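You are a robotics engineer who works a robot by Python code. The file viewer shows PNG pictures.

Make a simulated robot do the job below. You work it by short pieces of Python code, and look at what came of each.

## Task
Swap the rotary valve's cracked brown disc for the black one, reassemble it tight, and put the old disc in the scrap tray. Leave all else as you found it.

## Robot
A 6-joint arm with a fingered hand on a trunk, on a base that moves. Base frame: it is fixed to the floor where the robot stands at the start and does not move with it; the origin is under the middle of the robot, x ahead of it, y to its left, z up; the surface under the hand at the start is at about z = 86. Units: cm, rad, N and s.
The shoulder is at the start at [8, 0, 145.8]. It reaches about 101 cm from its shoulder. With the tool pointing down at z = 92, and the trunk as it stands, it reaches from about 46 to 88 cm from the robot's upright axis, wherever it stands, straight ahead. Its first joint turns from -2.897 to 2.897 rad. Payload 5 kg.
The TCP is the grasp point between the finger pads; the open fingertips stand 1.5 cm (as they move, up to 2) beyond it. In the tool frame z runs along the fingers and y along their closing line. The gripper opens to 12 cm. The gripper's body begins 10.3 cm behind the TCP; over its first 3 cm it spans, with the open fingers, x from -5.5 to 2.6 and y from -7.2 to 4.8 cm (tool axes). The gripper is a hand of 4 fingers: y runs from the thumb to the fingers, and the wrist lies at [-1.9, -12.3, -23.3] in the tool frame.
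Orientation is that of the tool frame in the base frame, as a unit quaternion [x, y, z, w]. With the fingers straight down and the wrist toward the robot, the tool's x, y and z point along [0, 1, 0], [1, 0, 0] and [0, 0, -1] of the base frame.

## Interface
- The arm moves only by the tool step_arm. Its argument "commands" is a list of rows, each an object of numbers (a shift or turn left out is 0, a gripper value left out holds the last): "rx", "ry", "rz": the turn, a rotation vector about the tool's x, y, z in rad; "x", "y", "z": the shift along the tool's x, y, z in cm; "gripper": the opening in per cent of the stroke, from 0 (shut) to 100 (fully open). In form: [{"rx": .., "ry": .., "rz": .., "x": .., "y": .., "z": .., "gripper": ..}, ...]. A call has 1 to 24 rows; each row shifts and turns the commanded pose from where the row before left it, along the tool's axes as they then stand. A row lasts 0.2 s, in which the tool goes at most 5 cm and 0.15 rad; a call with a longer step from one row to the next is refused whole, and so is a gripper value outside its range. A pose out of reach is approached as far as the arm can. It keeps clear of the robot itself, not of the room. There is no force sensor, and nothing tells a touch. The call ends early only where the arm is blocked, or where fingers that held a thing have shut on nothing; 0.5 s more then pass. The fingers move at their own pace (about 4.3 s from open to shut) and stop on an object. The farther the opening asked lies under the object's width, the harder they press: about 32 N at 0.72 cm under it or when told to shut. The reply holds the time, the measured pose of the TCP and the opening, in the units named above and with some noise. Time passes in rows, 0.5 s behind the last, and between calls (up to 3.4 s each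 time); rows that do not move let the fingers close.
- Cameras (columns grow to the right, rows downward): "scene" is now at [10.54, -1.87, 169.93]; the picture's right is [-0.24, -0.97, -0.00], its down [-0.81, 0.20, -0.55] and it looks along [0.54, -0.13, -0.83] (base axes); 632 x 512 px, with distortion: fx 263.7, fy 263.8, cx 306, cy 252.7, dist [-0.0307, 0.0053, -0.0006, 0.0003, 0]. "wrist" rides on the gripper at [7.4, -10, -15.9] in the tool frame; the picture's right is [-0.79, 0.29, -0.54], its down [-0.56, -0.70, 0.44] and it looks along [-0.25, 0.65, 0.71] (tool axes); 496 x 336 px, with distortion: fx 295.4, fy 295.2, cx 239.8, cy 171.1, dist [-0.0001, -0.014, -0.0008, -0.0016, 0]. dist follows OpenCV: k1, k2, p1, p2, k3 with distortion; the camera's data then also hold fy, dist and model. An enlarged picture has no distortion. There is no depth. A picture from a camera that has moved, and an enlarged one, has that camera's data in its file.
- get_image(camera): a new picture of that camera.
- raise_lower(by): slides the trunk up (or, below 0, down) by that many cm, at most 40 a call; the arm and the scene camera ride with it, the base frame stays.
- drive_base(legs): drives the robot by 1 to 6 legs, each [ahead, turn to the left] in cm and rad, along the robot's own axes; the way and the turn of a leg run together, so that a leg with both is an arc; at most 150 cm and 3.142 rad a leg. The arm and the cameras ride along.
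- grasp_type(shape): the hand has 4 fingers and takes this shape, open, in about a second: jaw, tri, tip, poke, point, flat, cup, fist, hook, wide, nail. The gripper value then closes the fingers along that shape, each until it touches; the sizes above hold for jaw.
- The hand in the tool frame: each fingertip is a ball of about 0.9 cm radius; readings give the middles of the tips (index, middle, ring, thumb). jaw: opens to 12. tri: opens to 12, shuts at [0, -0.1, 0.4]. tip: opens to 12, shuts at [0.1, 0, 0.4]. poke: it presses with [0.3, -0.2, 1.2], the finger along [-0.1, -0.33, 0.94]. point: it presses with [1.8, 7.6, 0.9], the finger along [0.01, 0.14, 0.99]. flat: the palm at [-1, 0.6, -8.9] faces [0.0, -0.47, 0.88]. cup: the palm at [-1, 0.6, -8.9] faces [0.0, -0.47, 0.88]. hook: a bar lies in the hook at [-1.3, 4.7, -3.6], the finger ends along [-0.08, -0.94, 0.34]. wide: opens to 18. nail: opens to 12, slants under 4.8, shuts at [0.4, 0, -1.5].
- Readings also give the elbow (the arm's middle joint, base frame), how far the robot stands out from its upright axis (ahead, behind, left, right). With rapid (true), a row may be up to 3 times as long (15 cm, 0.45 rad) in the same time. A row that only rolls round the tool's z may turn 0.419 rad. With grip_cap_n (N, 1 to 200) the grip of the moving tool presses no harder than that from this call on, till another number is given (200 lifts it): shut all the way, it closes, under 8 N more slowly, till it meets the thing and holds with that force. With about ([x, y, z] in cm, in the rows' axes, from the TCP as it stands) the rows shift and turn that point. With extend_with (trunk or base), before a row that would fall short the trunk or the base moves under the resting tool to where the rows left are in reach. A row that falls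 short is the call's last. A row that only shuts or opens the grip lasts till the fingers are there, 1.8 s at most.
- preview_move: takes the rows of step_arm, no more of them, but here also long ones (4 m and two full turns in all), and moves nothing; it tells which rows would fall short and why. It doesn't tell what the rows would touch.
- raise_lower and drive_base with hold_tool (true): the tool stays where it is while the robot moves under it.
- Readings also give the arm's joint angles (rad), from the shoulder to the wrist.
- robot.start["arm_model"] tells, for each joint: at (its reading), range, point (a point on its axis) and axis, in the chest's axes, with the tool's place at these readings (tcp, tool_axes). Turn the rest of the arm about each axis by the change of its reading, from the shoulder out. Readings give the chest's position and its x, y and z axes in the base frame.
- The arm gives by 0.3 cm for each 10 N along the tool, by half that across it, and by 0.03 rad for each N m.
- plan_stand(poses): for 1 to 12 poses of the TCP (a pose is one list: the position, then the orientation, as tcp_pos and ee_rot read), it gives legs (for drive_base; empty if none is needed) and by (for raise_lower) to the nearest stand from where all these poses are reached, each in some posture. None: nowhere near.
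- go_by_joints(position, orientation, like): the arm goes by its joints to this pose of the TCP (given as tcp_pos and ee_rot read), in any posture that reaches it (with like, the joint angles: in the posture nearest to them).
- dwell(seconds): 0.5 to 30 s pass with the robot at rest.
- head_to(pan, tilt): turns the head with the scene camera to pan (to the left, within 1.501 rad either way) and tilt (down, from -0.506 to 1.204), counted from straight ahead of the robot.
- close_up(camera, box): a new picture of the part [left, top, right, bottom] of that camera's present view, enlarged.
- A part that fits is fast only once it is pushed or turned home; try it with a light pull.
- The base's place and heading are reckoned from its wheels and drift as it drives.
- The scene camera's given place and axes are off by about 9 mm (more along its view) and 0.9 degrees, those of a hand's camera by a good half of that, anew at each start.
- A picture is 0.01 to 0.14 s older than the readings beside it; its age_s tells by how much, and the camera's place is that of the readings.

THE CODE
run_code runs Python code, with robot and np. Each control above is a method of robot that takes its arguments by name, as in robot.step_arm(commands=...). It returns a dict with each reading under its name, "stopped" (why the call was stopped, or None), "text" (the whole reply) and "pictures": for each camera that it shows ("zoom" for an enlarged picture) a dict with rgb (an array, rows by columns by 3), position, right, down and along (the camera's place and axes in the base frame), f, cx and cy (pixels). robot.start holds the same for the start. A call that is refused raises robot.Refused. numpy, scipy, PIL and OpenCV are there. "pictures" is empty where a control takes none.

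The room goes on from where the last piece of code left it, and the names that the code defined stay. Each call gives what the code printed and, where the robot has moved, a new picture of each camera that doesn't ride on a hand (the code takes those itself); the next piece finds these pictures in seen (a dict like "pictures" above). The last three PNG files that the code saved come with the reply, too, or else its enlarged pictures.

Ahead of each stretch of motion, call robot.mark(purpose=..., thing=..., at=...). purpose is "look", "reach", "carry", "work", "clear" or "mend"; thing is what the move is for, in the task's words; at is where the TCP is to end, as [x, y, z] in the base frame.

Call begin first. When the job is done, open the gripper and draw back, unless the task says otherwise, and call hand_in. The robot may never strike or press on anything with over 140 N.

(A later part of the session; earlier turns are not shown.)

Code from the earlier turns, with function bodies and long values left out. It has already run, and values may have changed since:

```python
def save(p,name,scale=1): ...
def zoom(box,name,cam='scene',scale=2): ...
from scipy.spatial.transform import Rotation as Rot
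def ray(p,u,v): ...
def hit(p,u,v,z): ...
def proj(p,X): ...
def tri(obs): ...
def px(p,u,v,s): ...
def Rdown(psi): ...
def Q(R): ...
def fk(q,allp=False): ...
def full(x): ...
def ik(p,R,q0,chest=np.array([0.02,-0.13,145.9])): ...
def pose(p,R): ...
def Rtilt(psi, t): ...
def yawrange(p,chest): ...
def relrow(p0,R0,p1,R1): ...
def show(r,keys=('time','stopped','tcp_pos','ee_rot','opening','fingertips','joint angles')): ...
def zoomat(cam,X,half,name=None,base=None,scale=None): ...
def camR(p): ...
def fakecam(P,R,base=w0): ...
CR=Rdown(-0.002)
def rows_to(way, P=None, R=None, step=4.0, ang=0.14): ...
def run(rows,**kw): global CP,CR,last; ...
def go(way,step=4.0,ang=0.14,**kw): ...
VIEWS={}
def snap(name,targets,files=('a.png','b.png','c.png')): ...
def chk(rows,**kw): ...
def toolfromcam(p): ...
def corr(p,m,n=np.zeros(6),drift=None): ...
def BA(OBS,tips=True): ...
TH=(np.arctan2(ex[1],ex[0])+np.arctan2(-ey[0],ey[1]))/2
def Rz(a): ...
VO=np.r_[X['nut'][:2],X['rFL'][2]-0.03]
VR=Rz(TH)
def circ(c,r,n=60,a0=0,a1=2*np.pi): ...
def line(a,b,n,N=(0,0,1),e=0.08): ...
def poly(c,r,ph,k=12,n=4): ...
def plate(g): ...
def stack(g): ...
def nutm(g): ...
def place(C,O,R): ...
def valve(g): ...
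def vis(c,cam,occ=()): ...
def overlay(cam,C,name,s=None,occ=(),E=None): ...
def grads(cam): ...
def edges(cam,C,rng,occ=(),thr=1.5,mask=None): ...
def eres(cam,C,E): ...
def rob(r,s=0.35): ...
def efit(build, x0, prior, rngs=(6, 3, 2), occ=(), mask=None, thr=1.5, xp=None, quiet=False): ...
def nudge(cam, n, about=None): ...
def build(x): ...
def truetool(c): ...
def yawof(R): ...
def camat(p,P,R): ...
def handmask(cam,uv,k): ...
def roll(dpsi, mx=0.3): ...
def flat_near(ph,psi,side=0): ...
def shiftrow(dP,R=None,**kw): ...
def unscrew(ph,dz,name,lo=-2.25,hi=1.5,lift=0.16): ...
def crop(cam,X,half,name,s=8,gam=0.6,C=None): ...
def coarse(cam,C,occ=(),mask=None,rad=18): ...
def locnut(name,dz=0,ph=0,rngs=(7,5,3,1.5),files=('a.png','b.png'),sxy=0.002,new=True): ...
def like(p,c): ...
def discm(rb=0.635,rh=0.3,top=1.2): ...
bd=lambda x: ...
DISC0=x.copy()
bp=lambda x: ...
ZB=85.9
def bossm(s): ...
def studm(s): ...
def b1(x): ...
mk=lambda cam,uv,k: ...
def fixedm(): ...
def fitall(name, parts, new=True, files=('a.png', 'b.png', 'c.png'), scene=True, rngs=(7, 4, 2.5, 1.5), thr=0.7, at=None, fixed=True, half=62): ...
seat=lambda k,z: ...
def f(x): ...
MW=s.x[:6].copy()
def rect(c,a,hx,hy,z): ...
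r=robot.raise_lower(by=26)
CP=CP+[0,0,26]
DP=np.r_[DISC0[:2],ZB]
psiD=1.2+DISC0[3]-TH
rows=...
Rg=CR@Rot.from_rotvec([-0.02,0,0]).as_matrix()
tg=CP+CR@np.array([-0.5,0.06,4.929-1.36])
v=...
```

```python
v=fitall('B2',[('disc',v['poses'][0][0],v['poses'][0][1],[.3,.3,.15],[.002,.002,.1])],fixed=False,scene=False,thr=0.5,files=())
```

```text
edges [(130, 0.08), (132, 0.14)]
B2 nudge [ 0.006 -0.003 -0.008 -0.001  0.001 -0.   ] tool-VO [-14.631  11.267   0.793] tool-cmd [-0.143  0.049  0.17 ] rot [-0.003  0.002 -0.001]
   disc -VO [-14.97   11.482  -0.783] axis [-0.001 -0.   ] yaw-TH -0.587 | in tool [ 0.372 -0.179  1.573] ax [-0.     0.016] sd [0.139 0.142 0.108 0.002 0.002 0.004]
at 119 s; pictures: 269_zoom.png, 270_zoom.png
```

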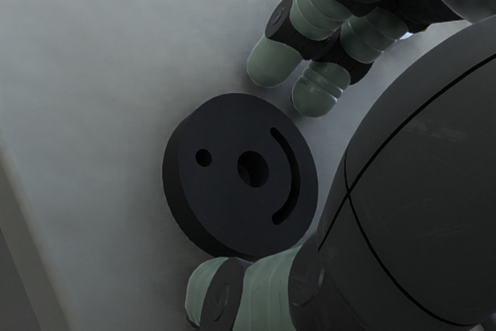

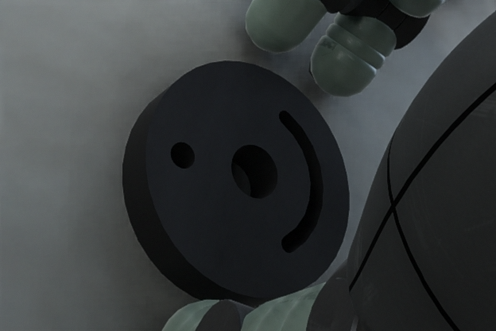

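```python
run([dict(x=0.34,y=-0.12,z=0.14,gripper=52)])
v=fitall('B3',[('disc',v['poses'][0][0],v['poses'][0][1],[.3,.3,.15],[.002,.002,.1])],fixed=False,scene=False,thr=0.5,files=())
t=v['R'].T@(v['poses'][0][0]-v['P'])
if abs(t[0])<0.18 and abs(t[1])<0.2 and t[2]<1.48:
    run([dict(gripper=0)],grip_cap_n=14)
    v=fitall('B4',[('disc',v['poses'][0][0],v['poses'][0][1],[.3,.3,.15],[.03,.03,.1])],fixed=False,scene=False,thr=0.5,files=(None,'a.png'))
```

```text
{'time': 119.2, 'stopped': None, 'tcp_pos': [55.41, -8.97, 87.49], 'ee_rot': [0.46, 0.888, 0.005, 0.005], 'opening': 6.16, 'fingertips': [[1.09, 3.85, 0.5], [-1.03, 3.99, 0.43], [-3.31, -0.75, -6.58], [-0.21, -4.07, 0.3]], 'joint angles': [0.71, -0.258, 0.0, 1.861, 0.639, -1.443, -1.356]} yaw 0.615 zaxis [ 0.013  0.004 -1.   ]
   cmd [55.54  -8.909 87.189] yaw 0.616 err [-0.13  -0.061  0.301] [-0.007  0.003 -0.001] chest [17.44, 0.1, 153.87]
edges [(130, 0.08), (132, 0.14)]
B3 nudge [-0.012 -0.002  0.013 -0.001  0.002  0.   ] tool-VO [-14.924  11.318   0.737] tool-cmd [-0.144 -0.11   0.257] rot [-0.009  0.006 -0.001]
   disc -VO [-14.923  11.488  -0.796] axis [-0.002 -0.   ] yaw-TH -0.587 | in tool [0.145 0.085 1.533] ax [-0.004  0.008] sd [0.139 0.142 0.108 0.002 0.002 0.004]
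at 119 s; pictures: scene, 273_zoom.png, 274_zoom.png
```

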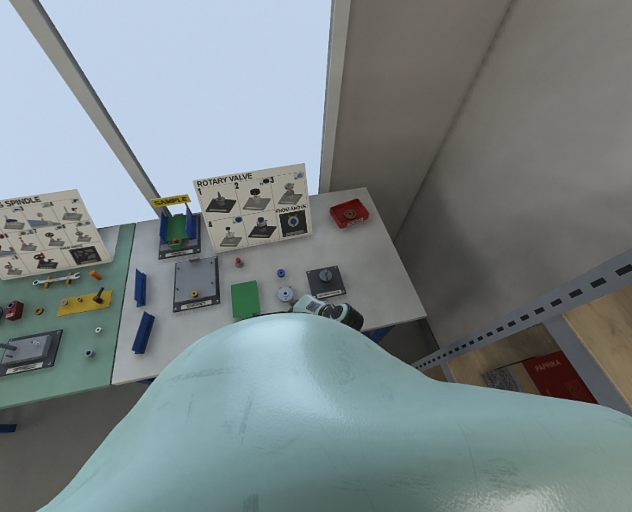

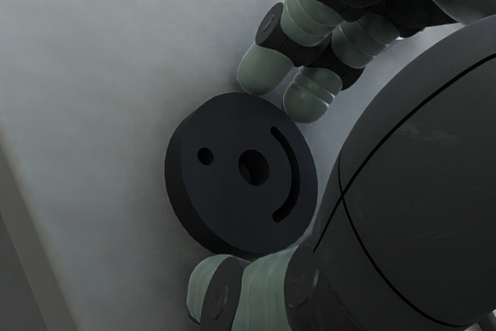

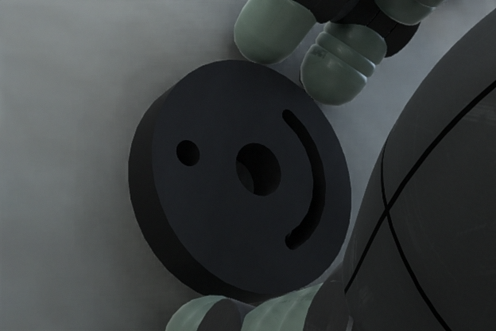

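```python
run([dict(x=0.08,y=-0.03,z=-0.19,rx=0.024,gripper=47),dict(gripper=0)],grip_cap_n=11)
v=fitall('B4',[('disc',v['poses'][0][0],v['poses'][0][1],[.3,.3,.15],[.03,.03,.1])],fixed=False,scene=False,thr=0.5,files=(None,'a.png'))
```

```text
{'time': 120.1, 'stopped': None, 'tcp_pos': [55.43, -8.79, 87.46], 'ee_rot': [0.46, 0.888, -0.002, 0.0], 'opening': 5.21, 'fingertips': [[1.1, 3.54, 0.35], [-1.11, 3.55, 0.35], [-3.32, -0.82, -7.14], [0.01, -3.3, 0.3]], 'joint angles': [0.693, -0.26, 0.0, 1.868, 0.621, -1.442, -1.337]} yaw 0.615 zaxis [-0.002 -0.004 -1.   ]
   cmd [55.467 -8.863 87.378] yaw 0.616 err [-0.037  0.073  0.082] [-0.001 -0.001 -0.001] chest [17.29, 0.01, 153.74]
edges [(115, 0.09), (113, 0.13)]
B4 nudge [-0.034 -0.045  0.008 -0.     0.     0.001] tool-VO [-14.949  11.498   0.679] tool-cmd [-0.095  0.024  0.01 ] rot [-0.002 -0.001  0.001]
   disc -VO [-14.788  11.669  -0.804] axis [0.006 0.001] yaw-TH -0.601 | in tool [0.05  0.238 1.482] ax [-0.005  0.   ] sd [0.141 0.143 0.112 0.004 0.004 0.004]
at 120 s; pictures: scene, a.png
```

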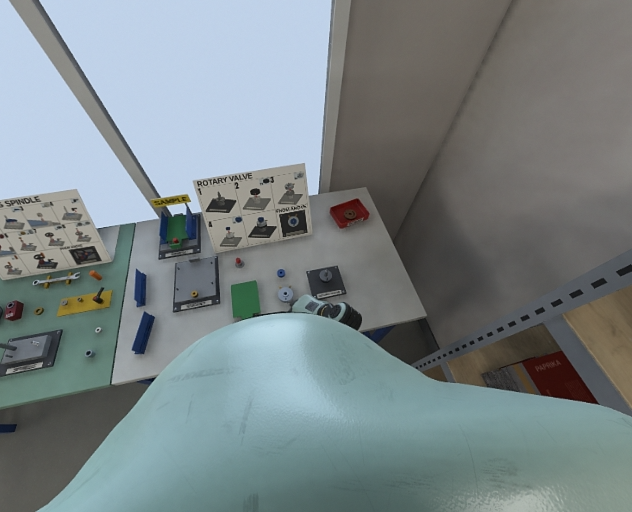

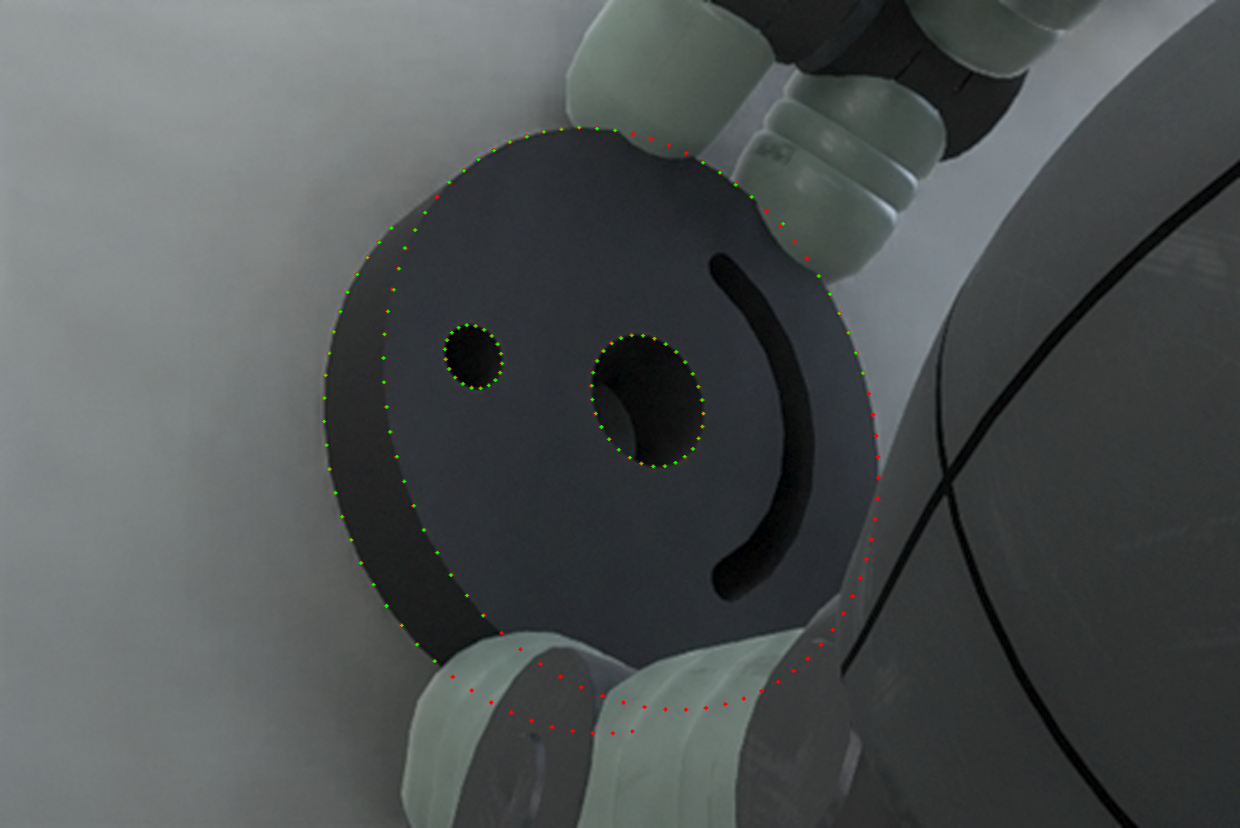

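```python
robot.mark(purpose='carry',thing='black disc (onto the spindle)',at=[70.4,-20.6,91.4])
def held(v,i=0):
    O,Rp=v['poses'][i];return v['R'].T@(O-v['P']),v['R'].T@Rp
def heldpart(kind,H,sp=.2,sr=.03):
    P,R=truetool(corr(robot.get_image(camera='wrist')['pictures']['wrist'],MW))
    return (kind,P+R@H[0],R@H[1],[sp]*3,[sr,sr,.05])
H=held(v)
run([dict(z=-0.3),dict(z=-0.6)])
v=fitall('B5',[heldpart('disc',H)],fixed=False,scene=False,thr=0.5,files=(None,'a.png'))
```

```text
{'time': 120.8, 'stopped': None, 'tcp_pos': [55.16, -8.74, 88.26], 'ee_rot': [0.459, 0.888, -0.003, 0.0], 'opening': 5.1, 'fingertips': [[1.1, 3.54, 0.35], [-1.11, 3.55, 0.35], [-3.27, -0.66, -7.71], [0.01, -3.3, 0.3]], 'joint angles': [0.695, -0.264, 0.0, 1.892, 0.62, -1.461, -1.326]} yaw 0.617 zaxis [-0.003 -0.005 -1.   ]
   cmd [55.469 -8.861 88.278] yaw 0.616 err [-0.309  0.121 -0.018] [-0.003 -0.001  0.001] chest [17.32, 0.0, 153.74]
edges [(111, 0.11), (114, 0.14)]
B5 nudge [ 0.012  0.006  0.005  0.     0.    -0.   ] tool-VO [-14.947  11.582   1.412] tool-cmd [-0.096  0.106 -0.158] rot [-0.001 -0.     0.   ]
   disc -VO [-14.821  11.735  -0.086] axis [ 0.006 -0.003] yaw-TH -0.602 | in tool [0.054 0.197 1.497] ax [-0.007 -0.001] sd [0.124 0.126 0.129 0.004 0.004 0.004]
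at 121 s; pictures: scene, a.png
```

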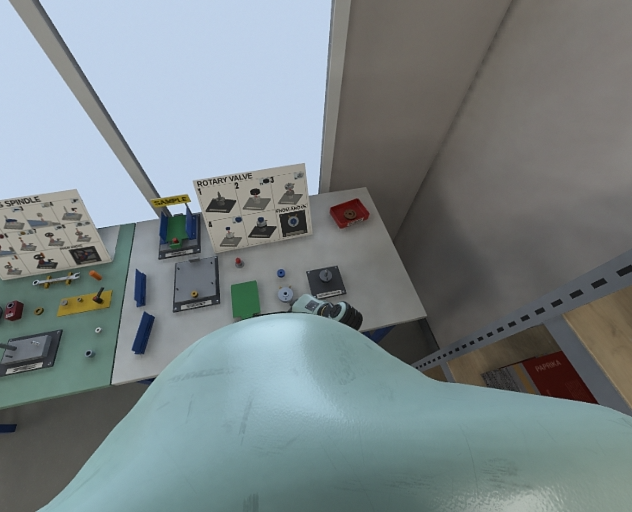

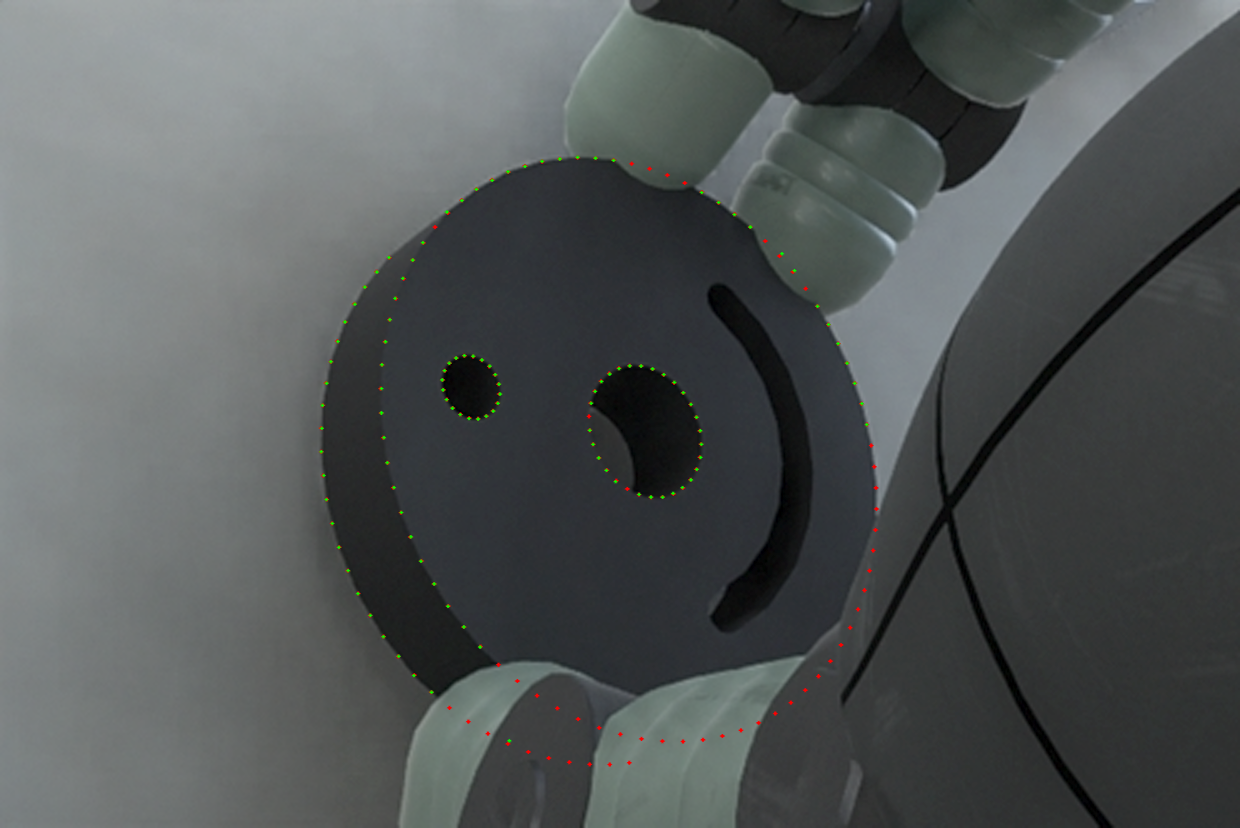

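```python
v=fitall('B6',[heldpart('disc',held(v))],fixed=False,scene=False,thr=0.5,files=(None,'a.png'))
```

```text
edges [(113, 0.1), (114, 0.13)]
B6 nudge [ 0. -0. -0. -0. -0. -0.] tool-VO [-14.96   11.573   1.406] tool-cmd [-0.109  0.097 -0.164] rot [-0.001 -0.     0.   ]
   disc -VO [-14.836  11.726  -0.09 ] axis [ 0.006 -0.003] yaw-TH -0.602 | in tool [0.054 0.196 1.496] ax [-0.007 -0.001] sd [0.124 0.126 0.129 0.004 0.004 0.004]
at 121 s; pictures: a.png
```

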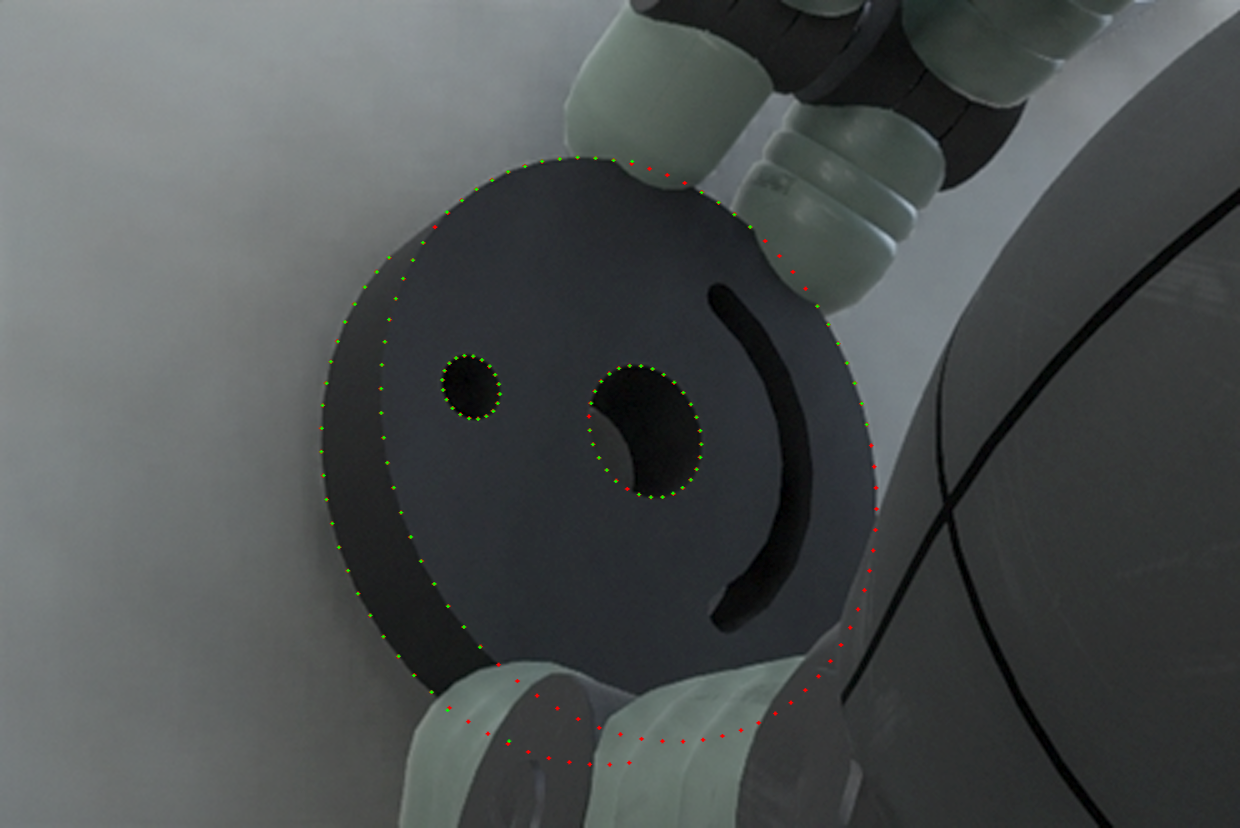

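```python
H=held(v)
def toolfor(H,O,Rp):
    R=Rp@H[1].T;return np.array(O)-R@H[0],R
ERR=np.array([-0.18,0.26,-0.03])
Pt,Rt=toolfor(H,VO+[0,0,8.05],VR);Pt=Pt-ERR;Rt=Rdown(yawof(Rt)-0.003);print(Pt,yawof(Rt))
rows=rows_to([(CP+[0.3,-0.3,2],Rdown(0.65),None,1.1),([60,-12.5,95.5],Rdown(0.85),None,2.6),(Pt+[-3,2.4,1.6],Rdown(1.12),None,2.6),(Pt+[-0.4,0.3,1.2],Rt,None,1.7),(Pt,Rt,None,0.5)])
if chk(rows): run(rows)
```

```text
[ 70.475 -20.794  96.284] 1.2148803143734959
preview: every row is in reach
{'time': 124.0, 'stopped': None, 'tcp_pos': [70.2, -20.76, 96.27], 'ee_rot': [0.179, 0.984, 0.001, -0.001], 'opening': 5.1, 'fingertips': [[1.1, 3.54, 0.35], [-1.11, 3.55, 0.35], [-3.33, -0.65, -7.79], [0.01, -3.3, 0.3]], 'joint angles': [0.667, 0.403, 0.0, 1.332, 0.649, -1.887, -1.716]} yaw 1.211 zaxis [-0.002  0.002 -1.   ]
   cmd [ 70.475 -20.794  96.284] yaw 1.215 err [-0.275  0.034 -0.014] [ 0.002  0.002 -0.004] chest [17.38, 0.06, 153.78]
at 124 s; pictures: scene
```

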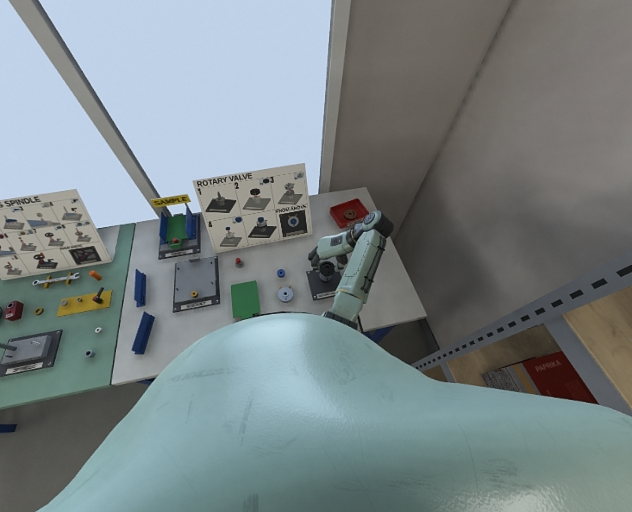

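```python
v=fitall('B7',[heldpart('disc',H)],thr=0.5)
```

```text
edges [(213, 0.08), (128, 0.12), (232, 0.1)]
B7 nudge [-0.138  0.035 -0.053  0.007 -0.001 -0.002] tool-VO [-0.054 -0.323  9.428] tool-cmd [-0.209  0.134 -0.148] rot [ 0.009 -0.001 -0.002]
   disc -VO [-0.034 -0.107  7.931] axis [ 0.004 -0.013] yaw-TH -0.005 | in tool [0.054 0.196 1.499] ax [-0.007 -0.002] sd [0.011 0.011 0.021 0.002 0.001 0.001]
at 124 s; pictures: a.png, b.png, c.png
```

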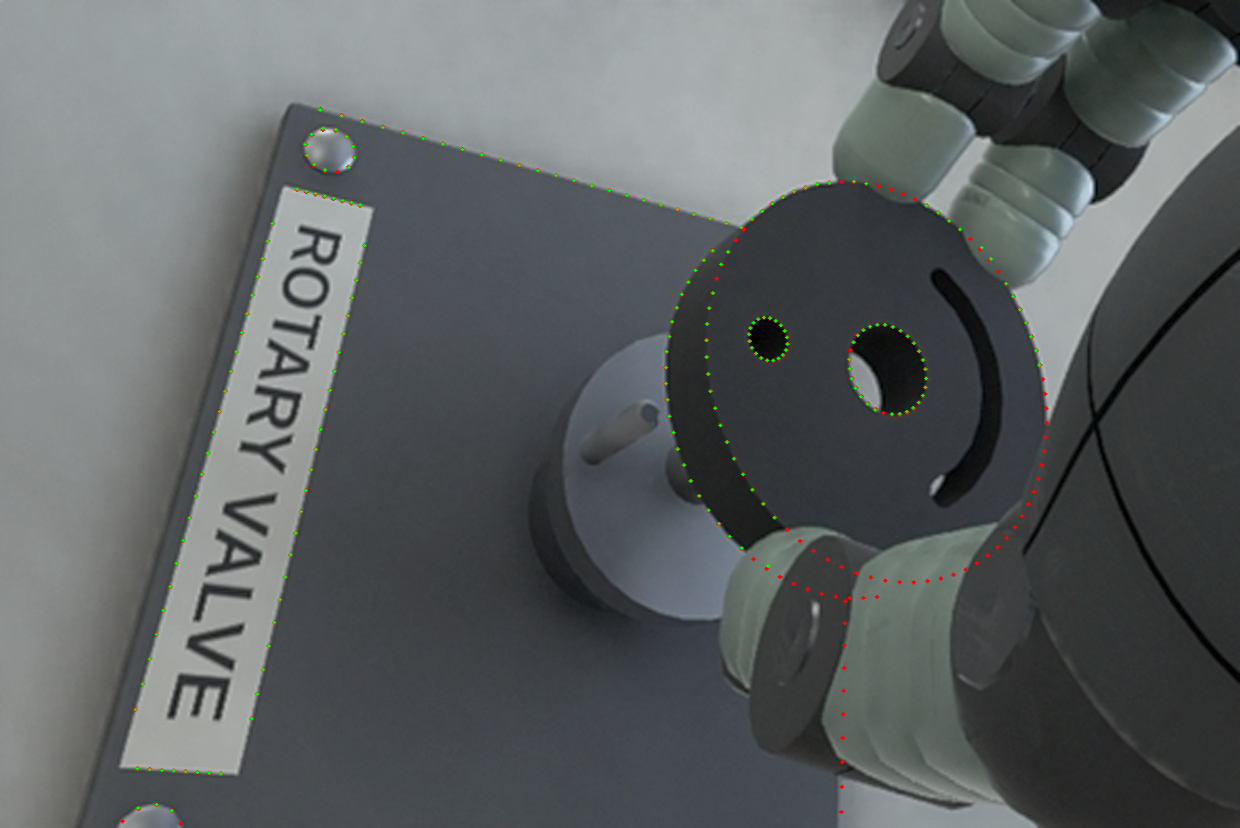

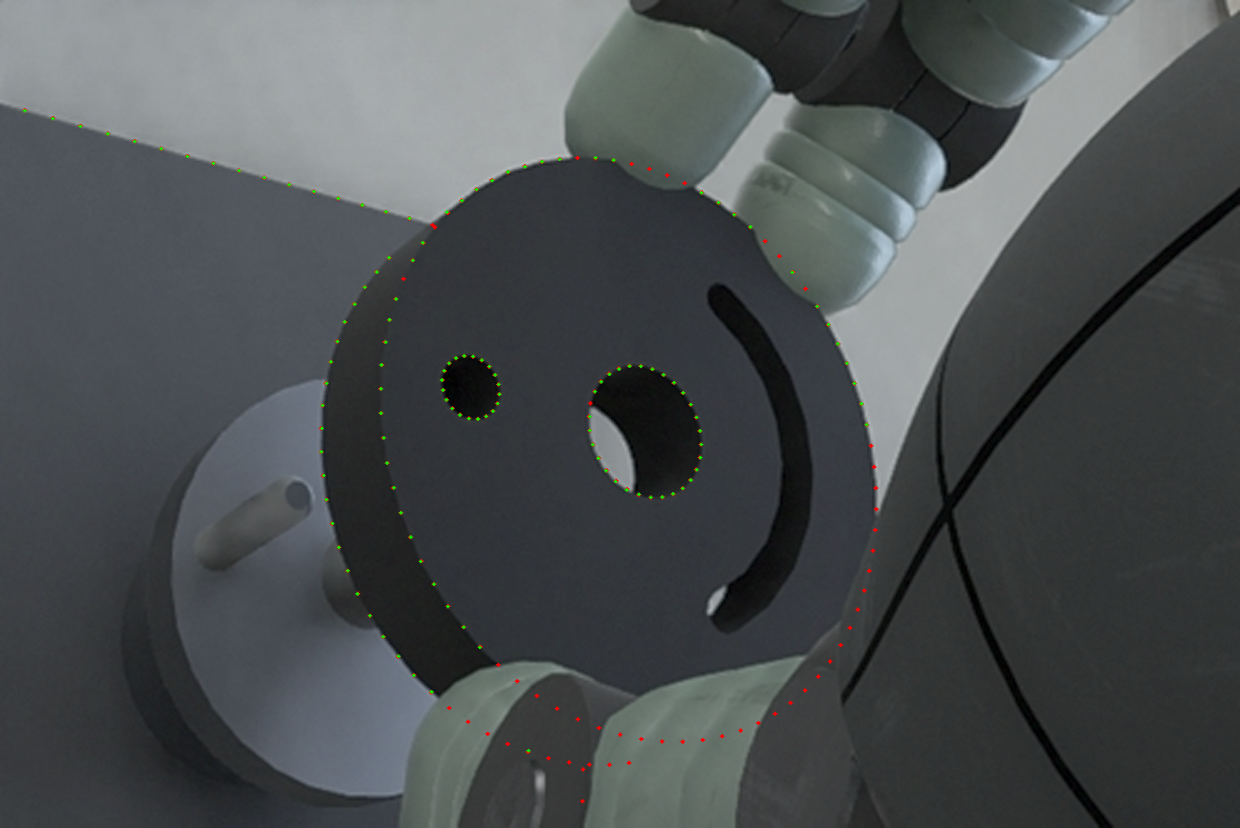

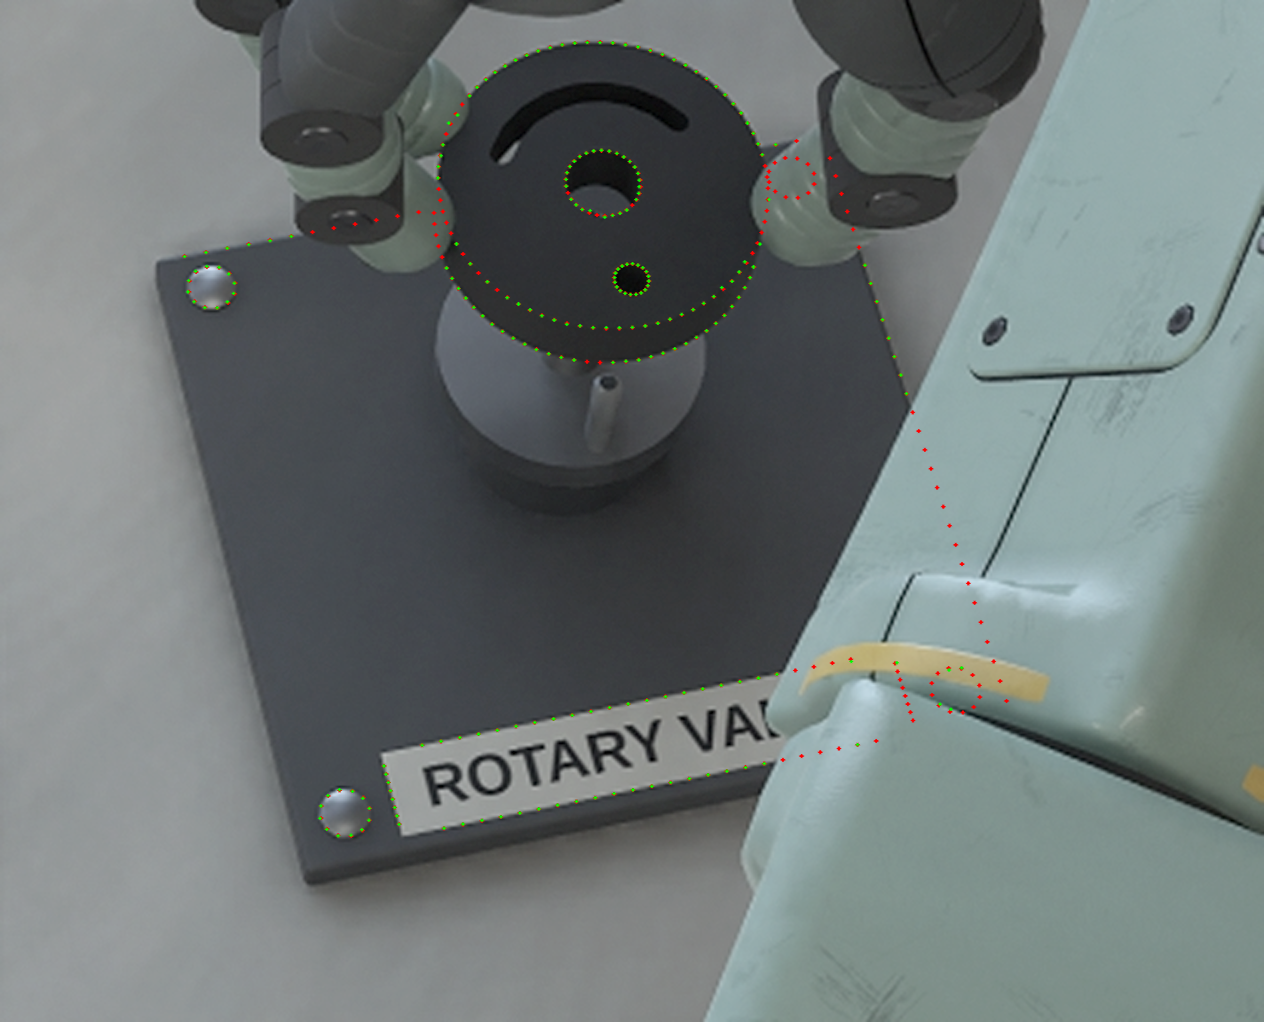

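```python
cO=VIEWS['O1']['cams']
print('pin top',VR.T@(tri([px(cO[1],530,378,2.5),px(cO[2],608,381,2),px(v['cams'][1],297,496,2.5)])[0]-VO))
def correct(v,z,step=0.4,gain=1.0,rot=0.6,yaw=True,i=0):
    O,Rp=v['poses'][i];d=VO+[0,0,z]-O;d[:2]*=gain
    w=np.cross(Rp[:,2],[0,0,1.])*rot
    if yaw: w[2]=(TH-np.arctan2(Rp[1,0],Rp[0,0]))*0.8
    D=Rot.from_rotvec(w).as_matrix();lever=O-v['P'];d=d-(D@lever-lever)
    n=max(1,int(np.ceil(abs(d[2])/step)))
    way=[(CP+[d[0],d[1],d[2]/n],D@CR,None,5)]
    if n>1: way.append((CP+d,D@CR,None,step+1e-3))
    return go(way)
correct(v,6.8)
v=fitall('B8',[heldpart('disc',H)],thr=0.5,files=(None,'a.png'))
```

```text
pin top [-1.903 -0.022  5.398]
{'time': 124.8, 'stopped': None, 'tcp_pos': [70.04, -20.7, 95.15], 'ee_rot': [0.173, 0.985, -0.003, 0.004], 'opening': 5.1, 'fingertips': [[1.1, 3.54, 0.35], [-1.11, 3.55, 0.35], [-3.33, -0.65, -7.79], [0.01, -3.3, 0.3]], 'joint angles': [0.663, 0.398, 0.0, 1.309, 0.637, -1.859, -1.745]} yaw 1.223 zaxis [ 0.007 -0.007 -1.   ]
   cmd [ 70.506 -20.676  95.155] yaw 1.219 err [-0.466 -0.024 -0.005] [ 0.    -0.004  0.004] chest [17.34, 0.07, 153.78]
edges [(215, 0.08), (131, 0.11), (243, 0.1)]
B8 nudge [ 0.046  0.228 -0.037  0.008 -0.001  0.001] tool-VO [-0.038 -0.296  8.286] tool-cmd [-0.223  0.043 -0.161] rot [ 0.006 -0.004  0.003]
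   disc -VO [-0.016 -0.1    6.795] axis [-0.001 -0.002] yaw-TH 0.004 | in tool [0.057 0.19  1.491] ax [-0.007 -0.001] sd [0.01  0.009 0.02  0.002 0.001 0.001]
at 125 s; pictures: scene, a.png
```

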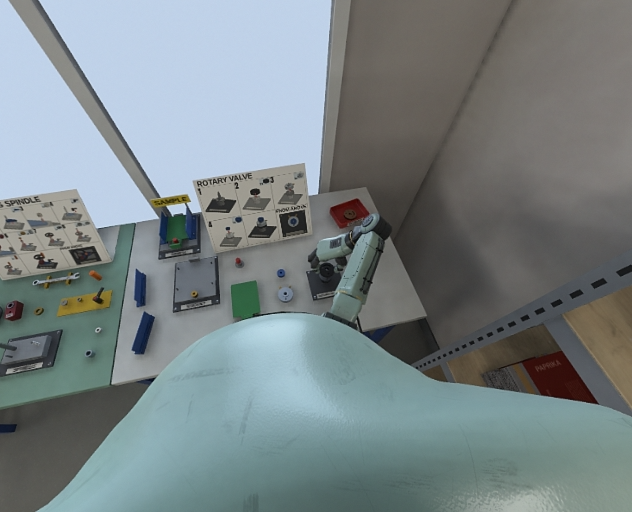

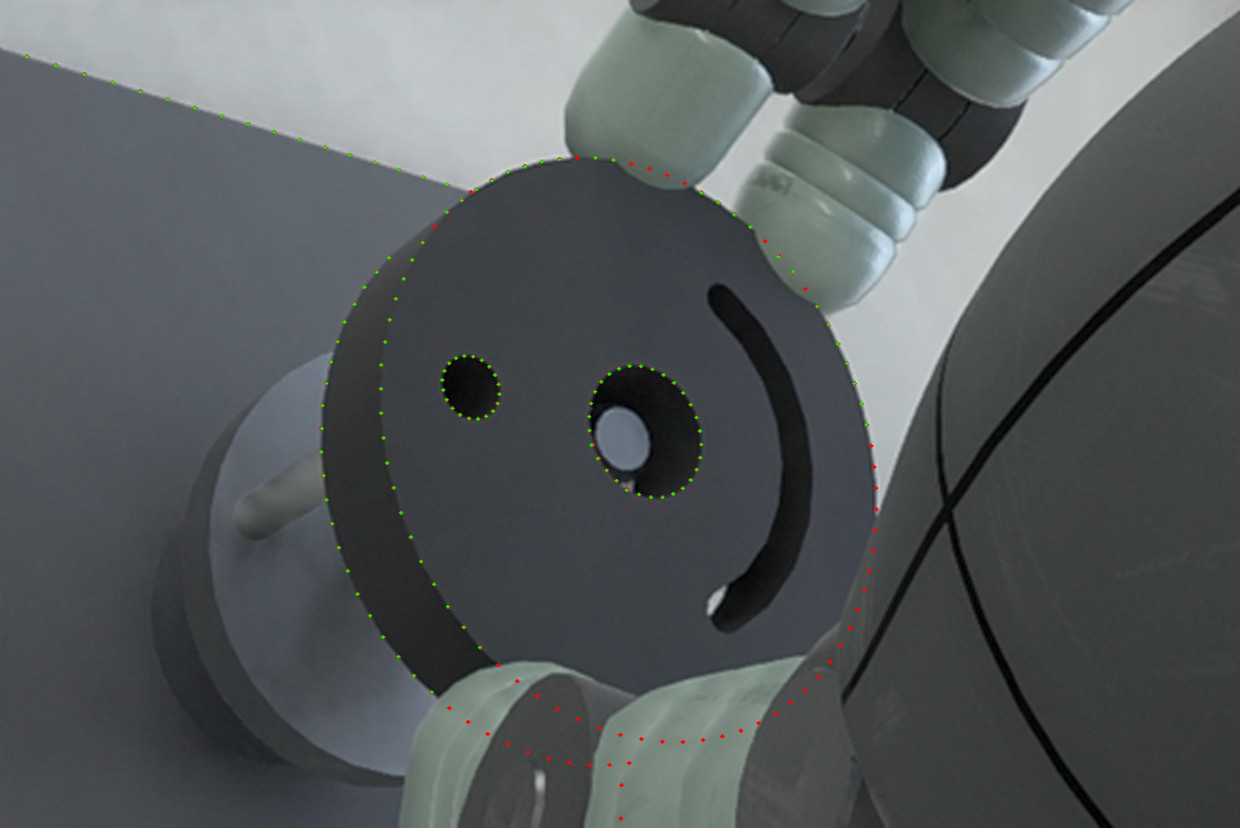

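```python
print('stud seen at',hit(v['cams'][1],*px(0,622,437.5,2.5)[1:],VO[2]+7.63)-VO)
correct(v,5.7,step=0.25,rot=0,yaw=False)
v=fitall('B9',[heldpart('disc',H)],thr=0.5,files=(None,'a.png','b.png'))
```

```text
stud seen at [-0.042 -0.068  7.63 ]
{'time': 126.1, 'stopped': None, 'tcp_pos': [70.27, -20.48, 94.02], 'ee_rot': [0.173, 0.985, -0.004, 0.004], 'opening': 4.98, 'fingertips': [[1.13, 3.52, 0.57], [-1.11, 3.55, 0.35], [-3.34, -0.55, -7.78], [0.01, -3.3, 0.3]], 'joint angles': [0.661, 0.394, 0.0, 1.281, 0.632, -1.833, -1.763]} yaw 1.223 zaxis [ 0.006 -0.009 -1.   ]
   cmd [ 70.522 -20.575  94.06 ] yaw 1.219 err [-0.252  0.095 -0.04 ] [-0.002 -0.004  0.004] chest [17.36, 0.08, 153.78]
edges [(214, 0.06), (131, 0.1), (237, 0.12)]
B9 nudge [ 0.071  0.144  0.072 -0.001 -0.003 -0.   ] tool-VO [-0.06  -0.116  7.264] tool-cmd [-0.261  0.122 -0.089] rot [-0.001 -0.005  0.002]
   disc -VO [0.004 0.034 5.757] axis [-0.026  0.026] yaw-TH 0.023 | in tool [0.007 0.172 1.506] ax [0.023 0.009] sd [0.005 0.003 0.007 0.002 0.001 0.002]
at 126 s; pictures: scene, a.png, b.png
```

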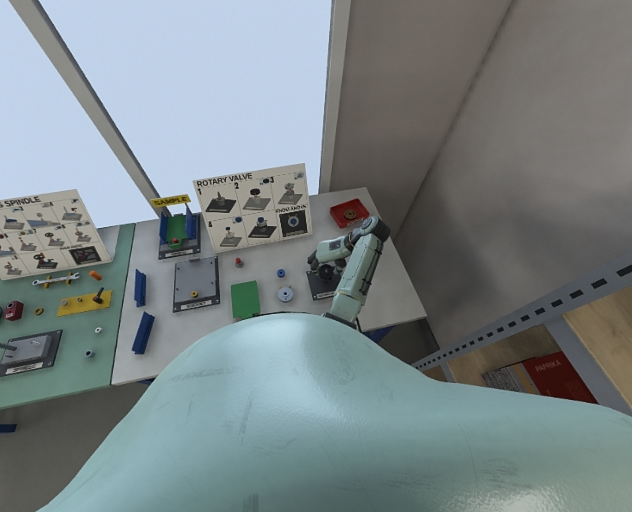

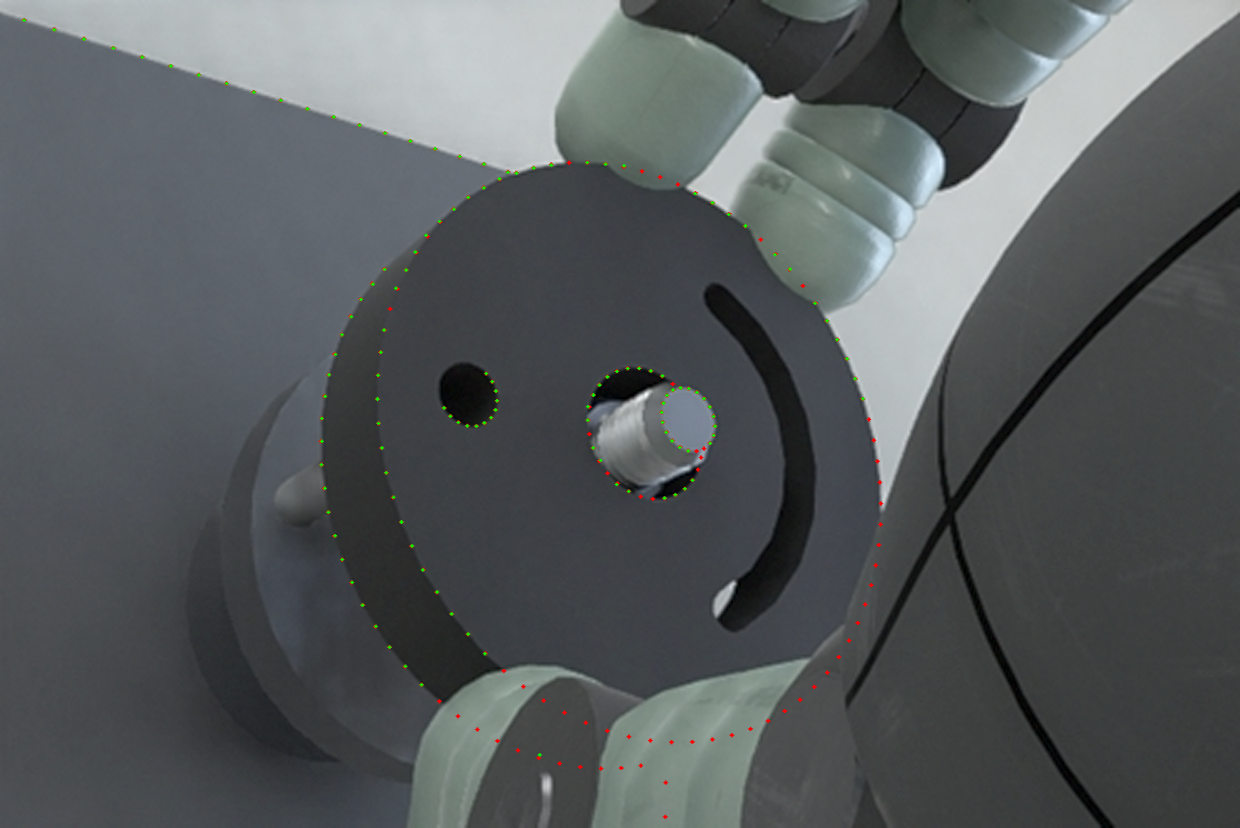

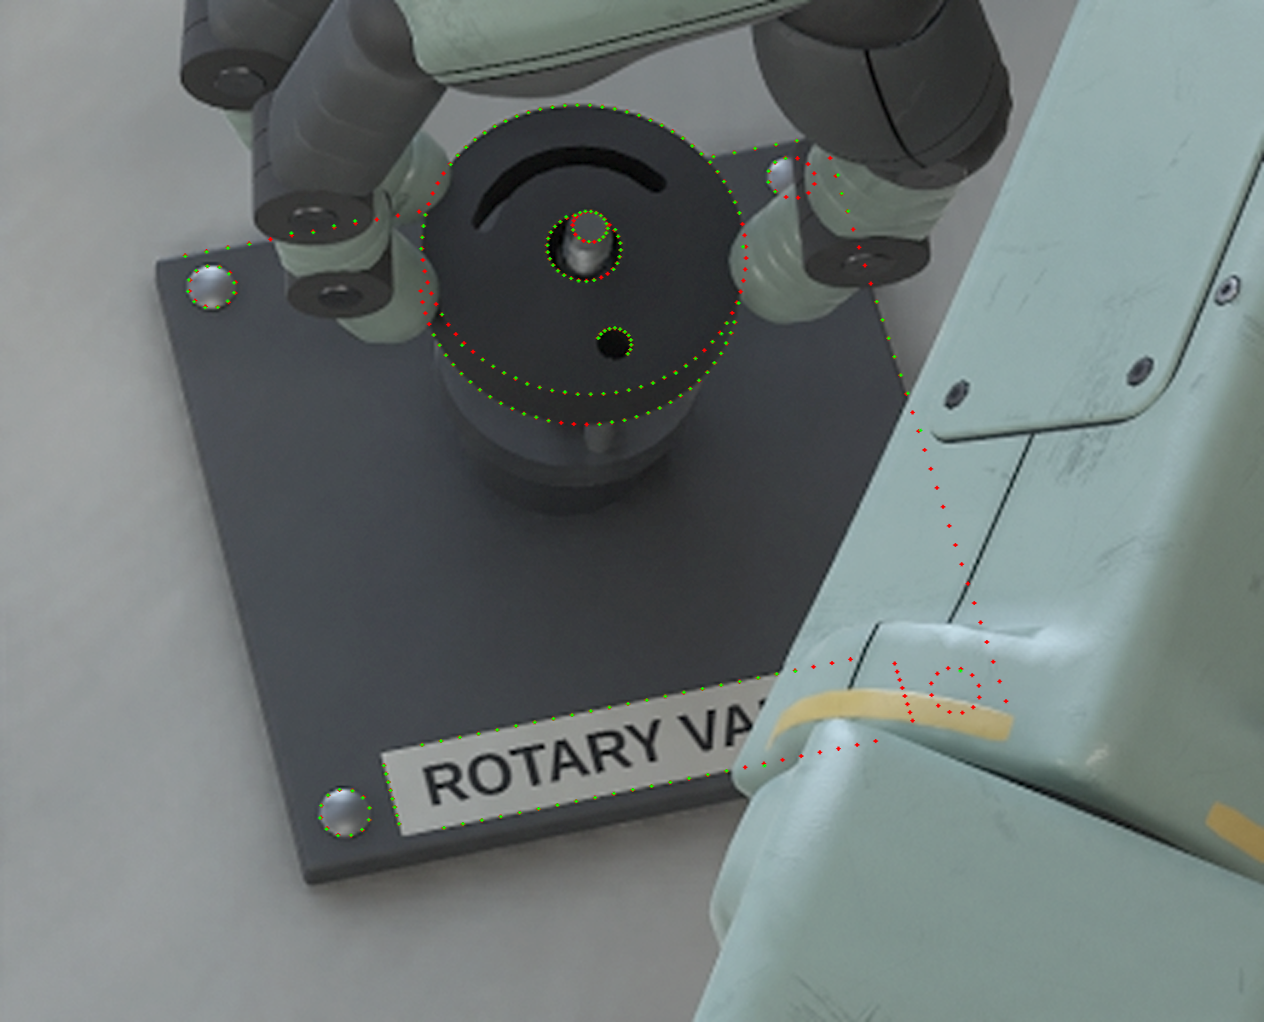

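```python
H=held(v)
correct(v,4.6,step=0.25,gain=1.3,rot=0.6)
v=fitall('B10',[heldpart('disc',H)],thr=0.5,files=(None,'a.png','b.png'))
```

```text
{'time': 127.5, 'stopped': None, 'tcp_pos': [70.32, -20.69, 92.79], 'ee_rot': [0.184, 0.983, 0.002, -0.008], 'opening': 4.8, 'fingertips': [[1.11, 3.43, 0.55], [-1.12, 3.44, 0.41], [-3.34, -0.55, -7.78], [0.07, -3.35, 0.35]], 'joint angles': [0.665, 0.407, 0.0, 1.223, 0.63, -1.805, -1.758]} yaw 1.201 zaxis [-0.015  0.007 -1.   ]
   cmd [ 70.537 -20.642  92.902] yaw 1.200 err [-0.217 -0.048 -0.112] [-0.001  0.002  0.001] chest [17.36, 0.09, 153.78]
edges [(221, 0.07), (136, 0.14), (235, 0.15)]
B10 nudge [ 0.016  0.13  -0.072 -0.001 -0.002 -0.   ] tool-VO [-0.056 -0.192  6.082] tool-cmd [-0.272  0.113 -0.112] rot [-0.001  0.001 -0.002]
   disc -VO [-0.038 -0.03   4.523] axis [-0.008 -0.003] yaw-TH -0.011 | in tool [0.019 0.156 1.559] ax [ 0.021 -0.005] sd [0.004 0.004 0.007 0.002 0.001 0.001]
at 127 s; pictures: scene, a.png, b.png
```

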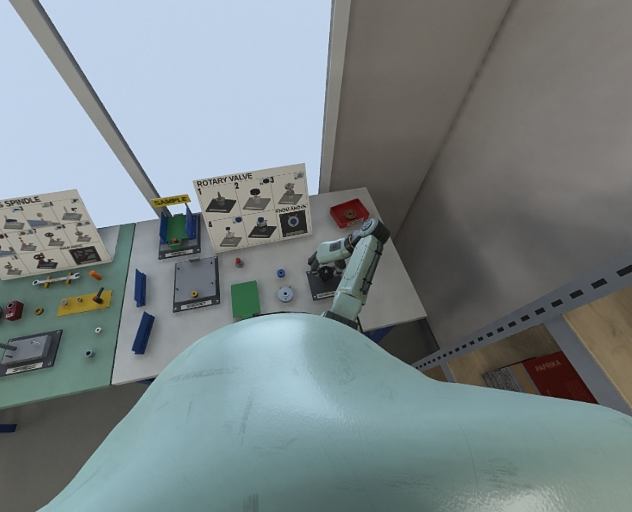

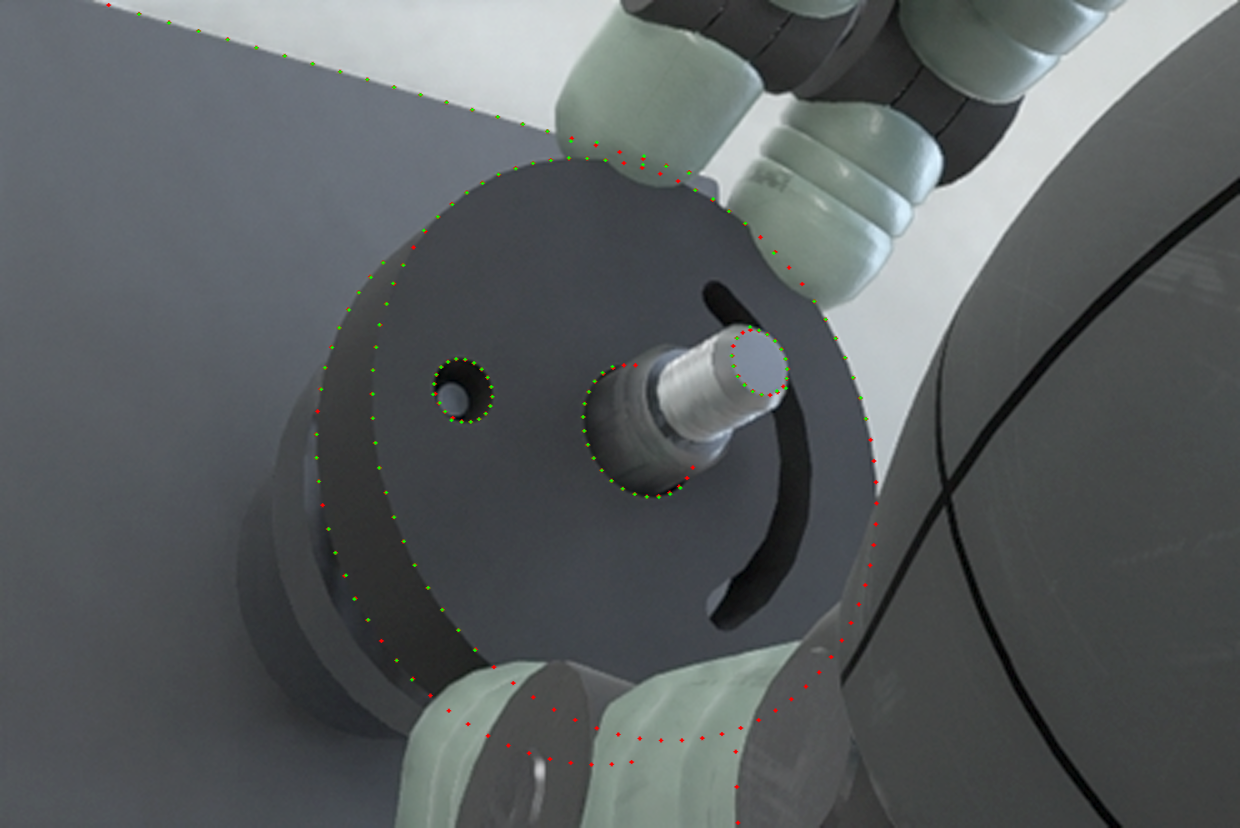

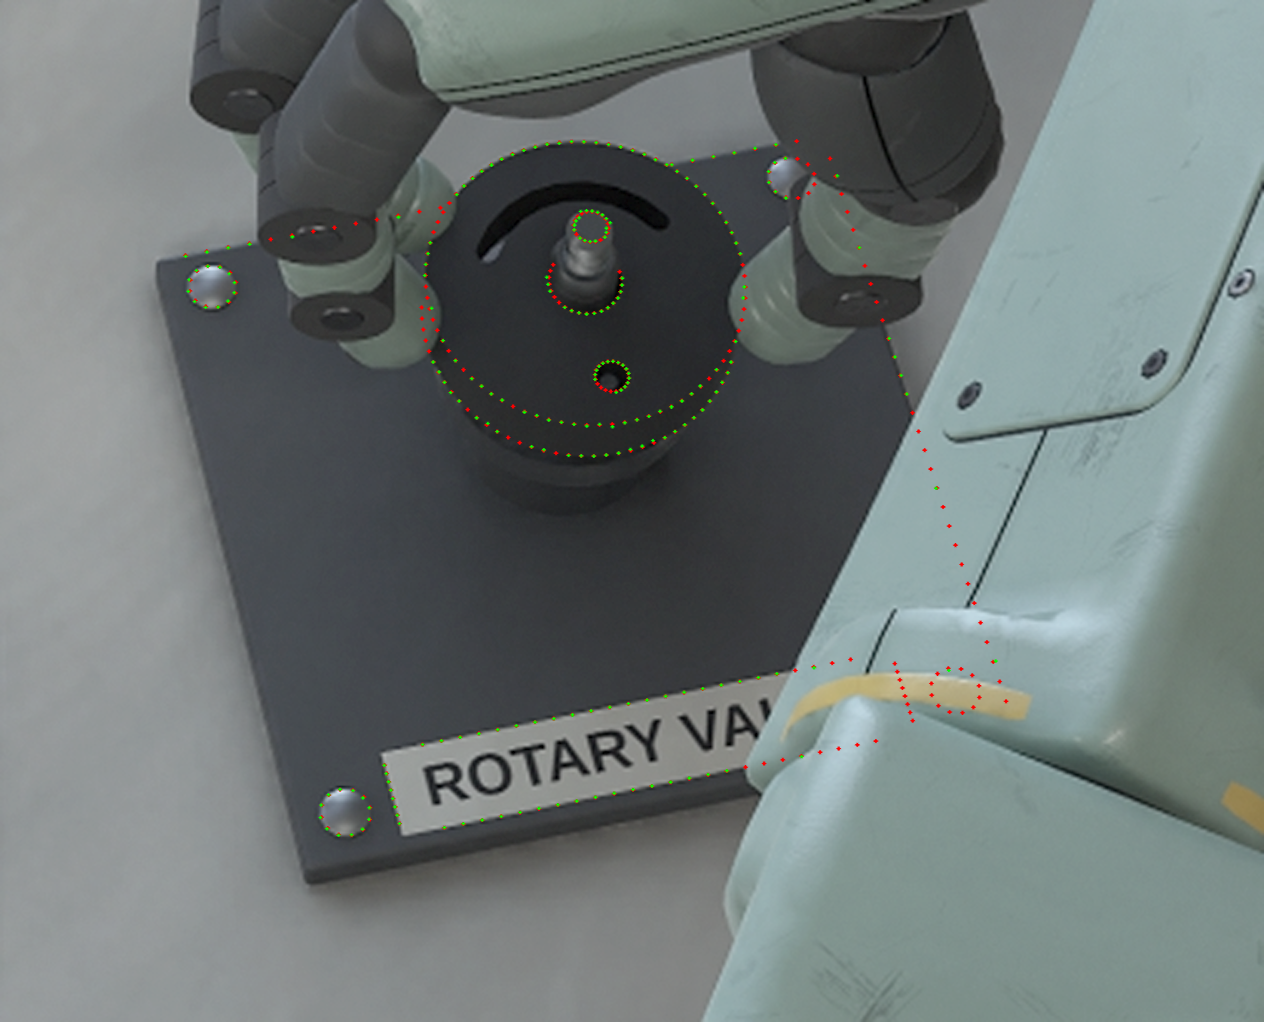

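```python
H=held(v)
correct(v,3.0,step=0.35,gain=1.0,rot=0.3)
v=fitall('B11',[heldpart('disc',H)],thr=0.5,files=(None,'a.png'))
```

```text
{'time': 128.6, 'stopped': None, 'tcp_pos': [70.32, -20.61, 91.55], 'ee_rot': [0.181, 0.984, 0.002, -0.009], 'opening': 4.8, 'fingertips': [[1.11, 3.43, 0.55], [-1.12, 3.44, 0.41], [-3.34, -0.55, -7.78], [0.07, -3.35, 0.35]], 'joint angles': [0.661, 0.414, 0.0, 1.173, 0.625, -1.773, -1.789]} yaw 1.207 zaxis [-0.017  0.007 -1.   ]
   cmd [ 70.58  -20.61   91.379] yaw 1.209 err [-0.26   0.     0.171] [ 0.     0.002 -0.002] chest [17.33, 0.09, 153.79]
edges [(209, 0.07), (127, 0.15), (231, 0.15)]
B11 nudge [ 0.033  0.2   -0.021 -0.    -0.002 -0.001] tool-VO [ 0.002 -0.142  4.728] tool-cmd [-0.257  0.132  0.057] rot [-0.    -0.001 -0.003]
   disc -VO [-0.015  0.021  3.198] axis [-0.004 -0.001] yaw-TH -0.006 | in tool [0.05  0.144 1.531] ax [ 0.019 -0.001] sd [0.004 0.003 0.006 0.002 0.001 0.002]
at 129 s; pictures: scene, a.png
```

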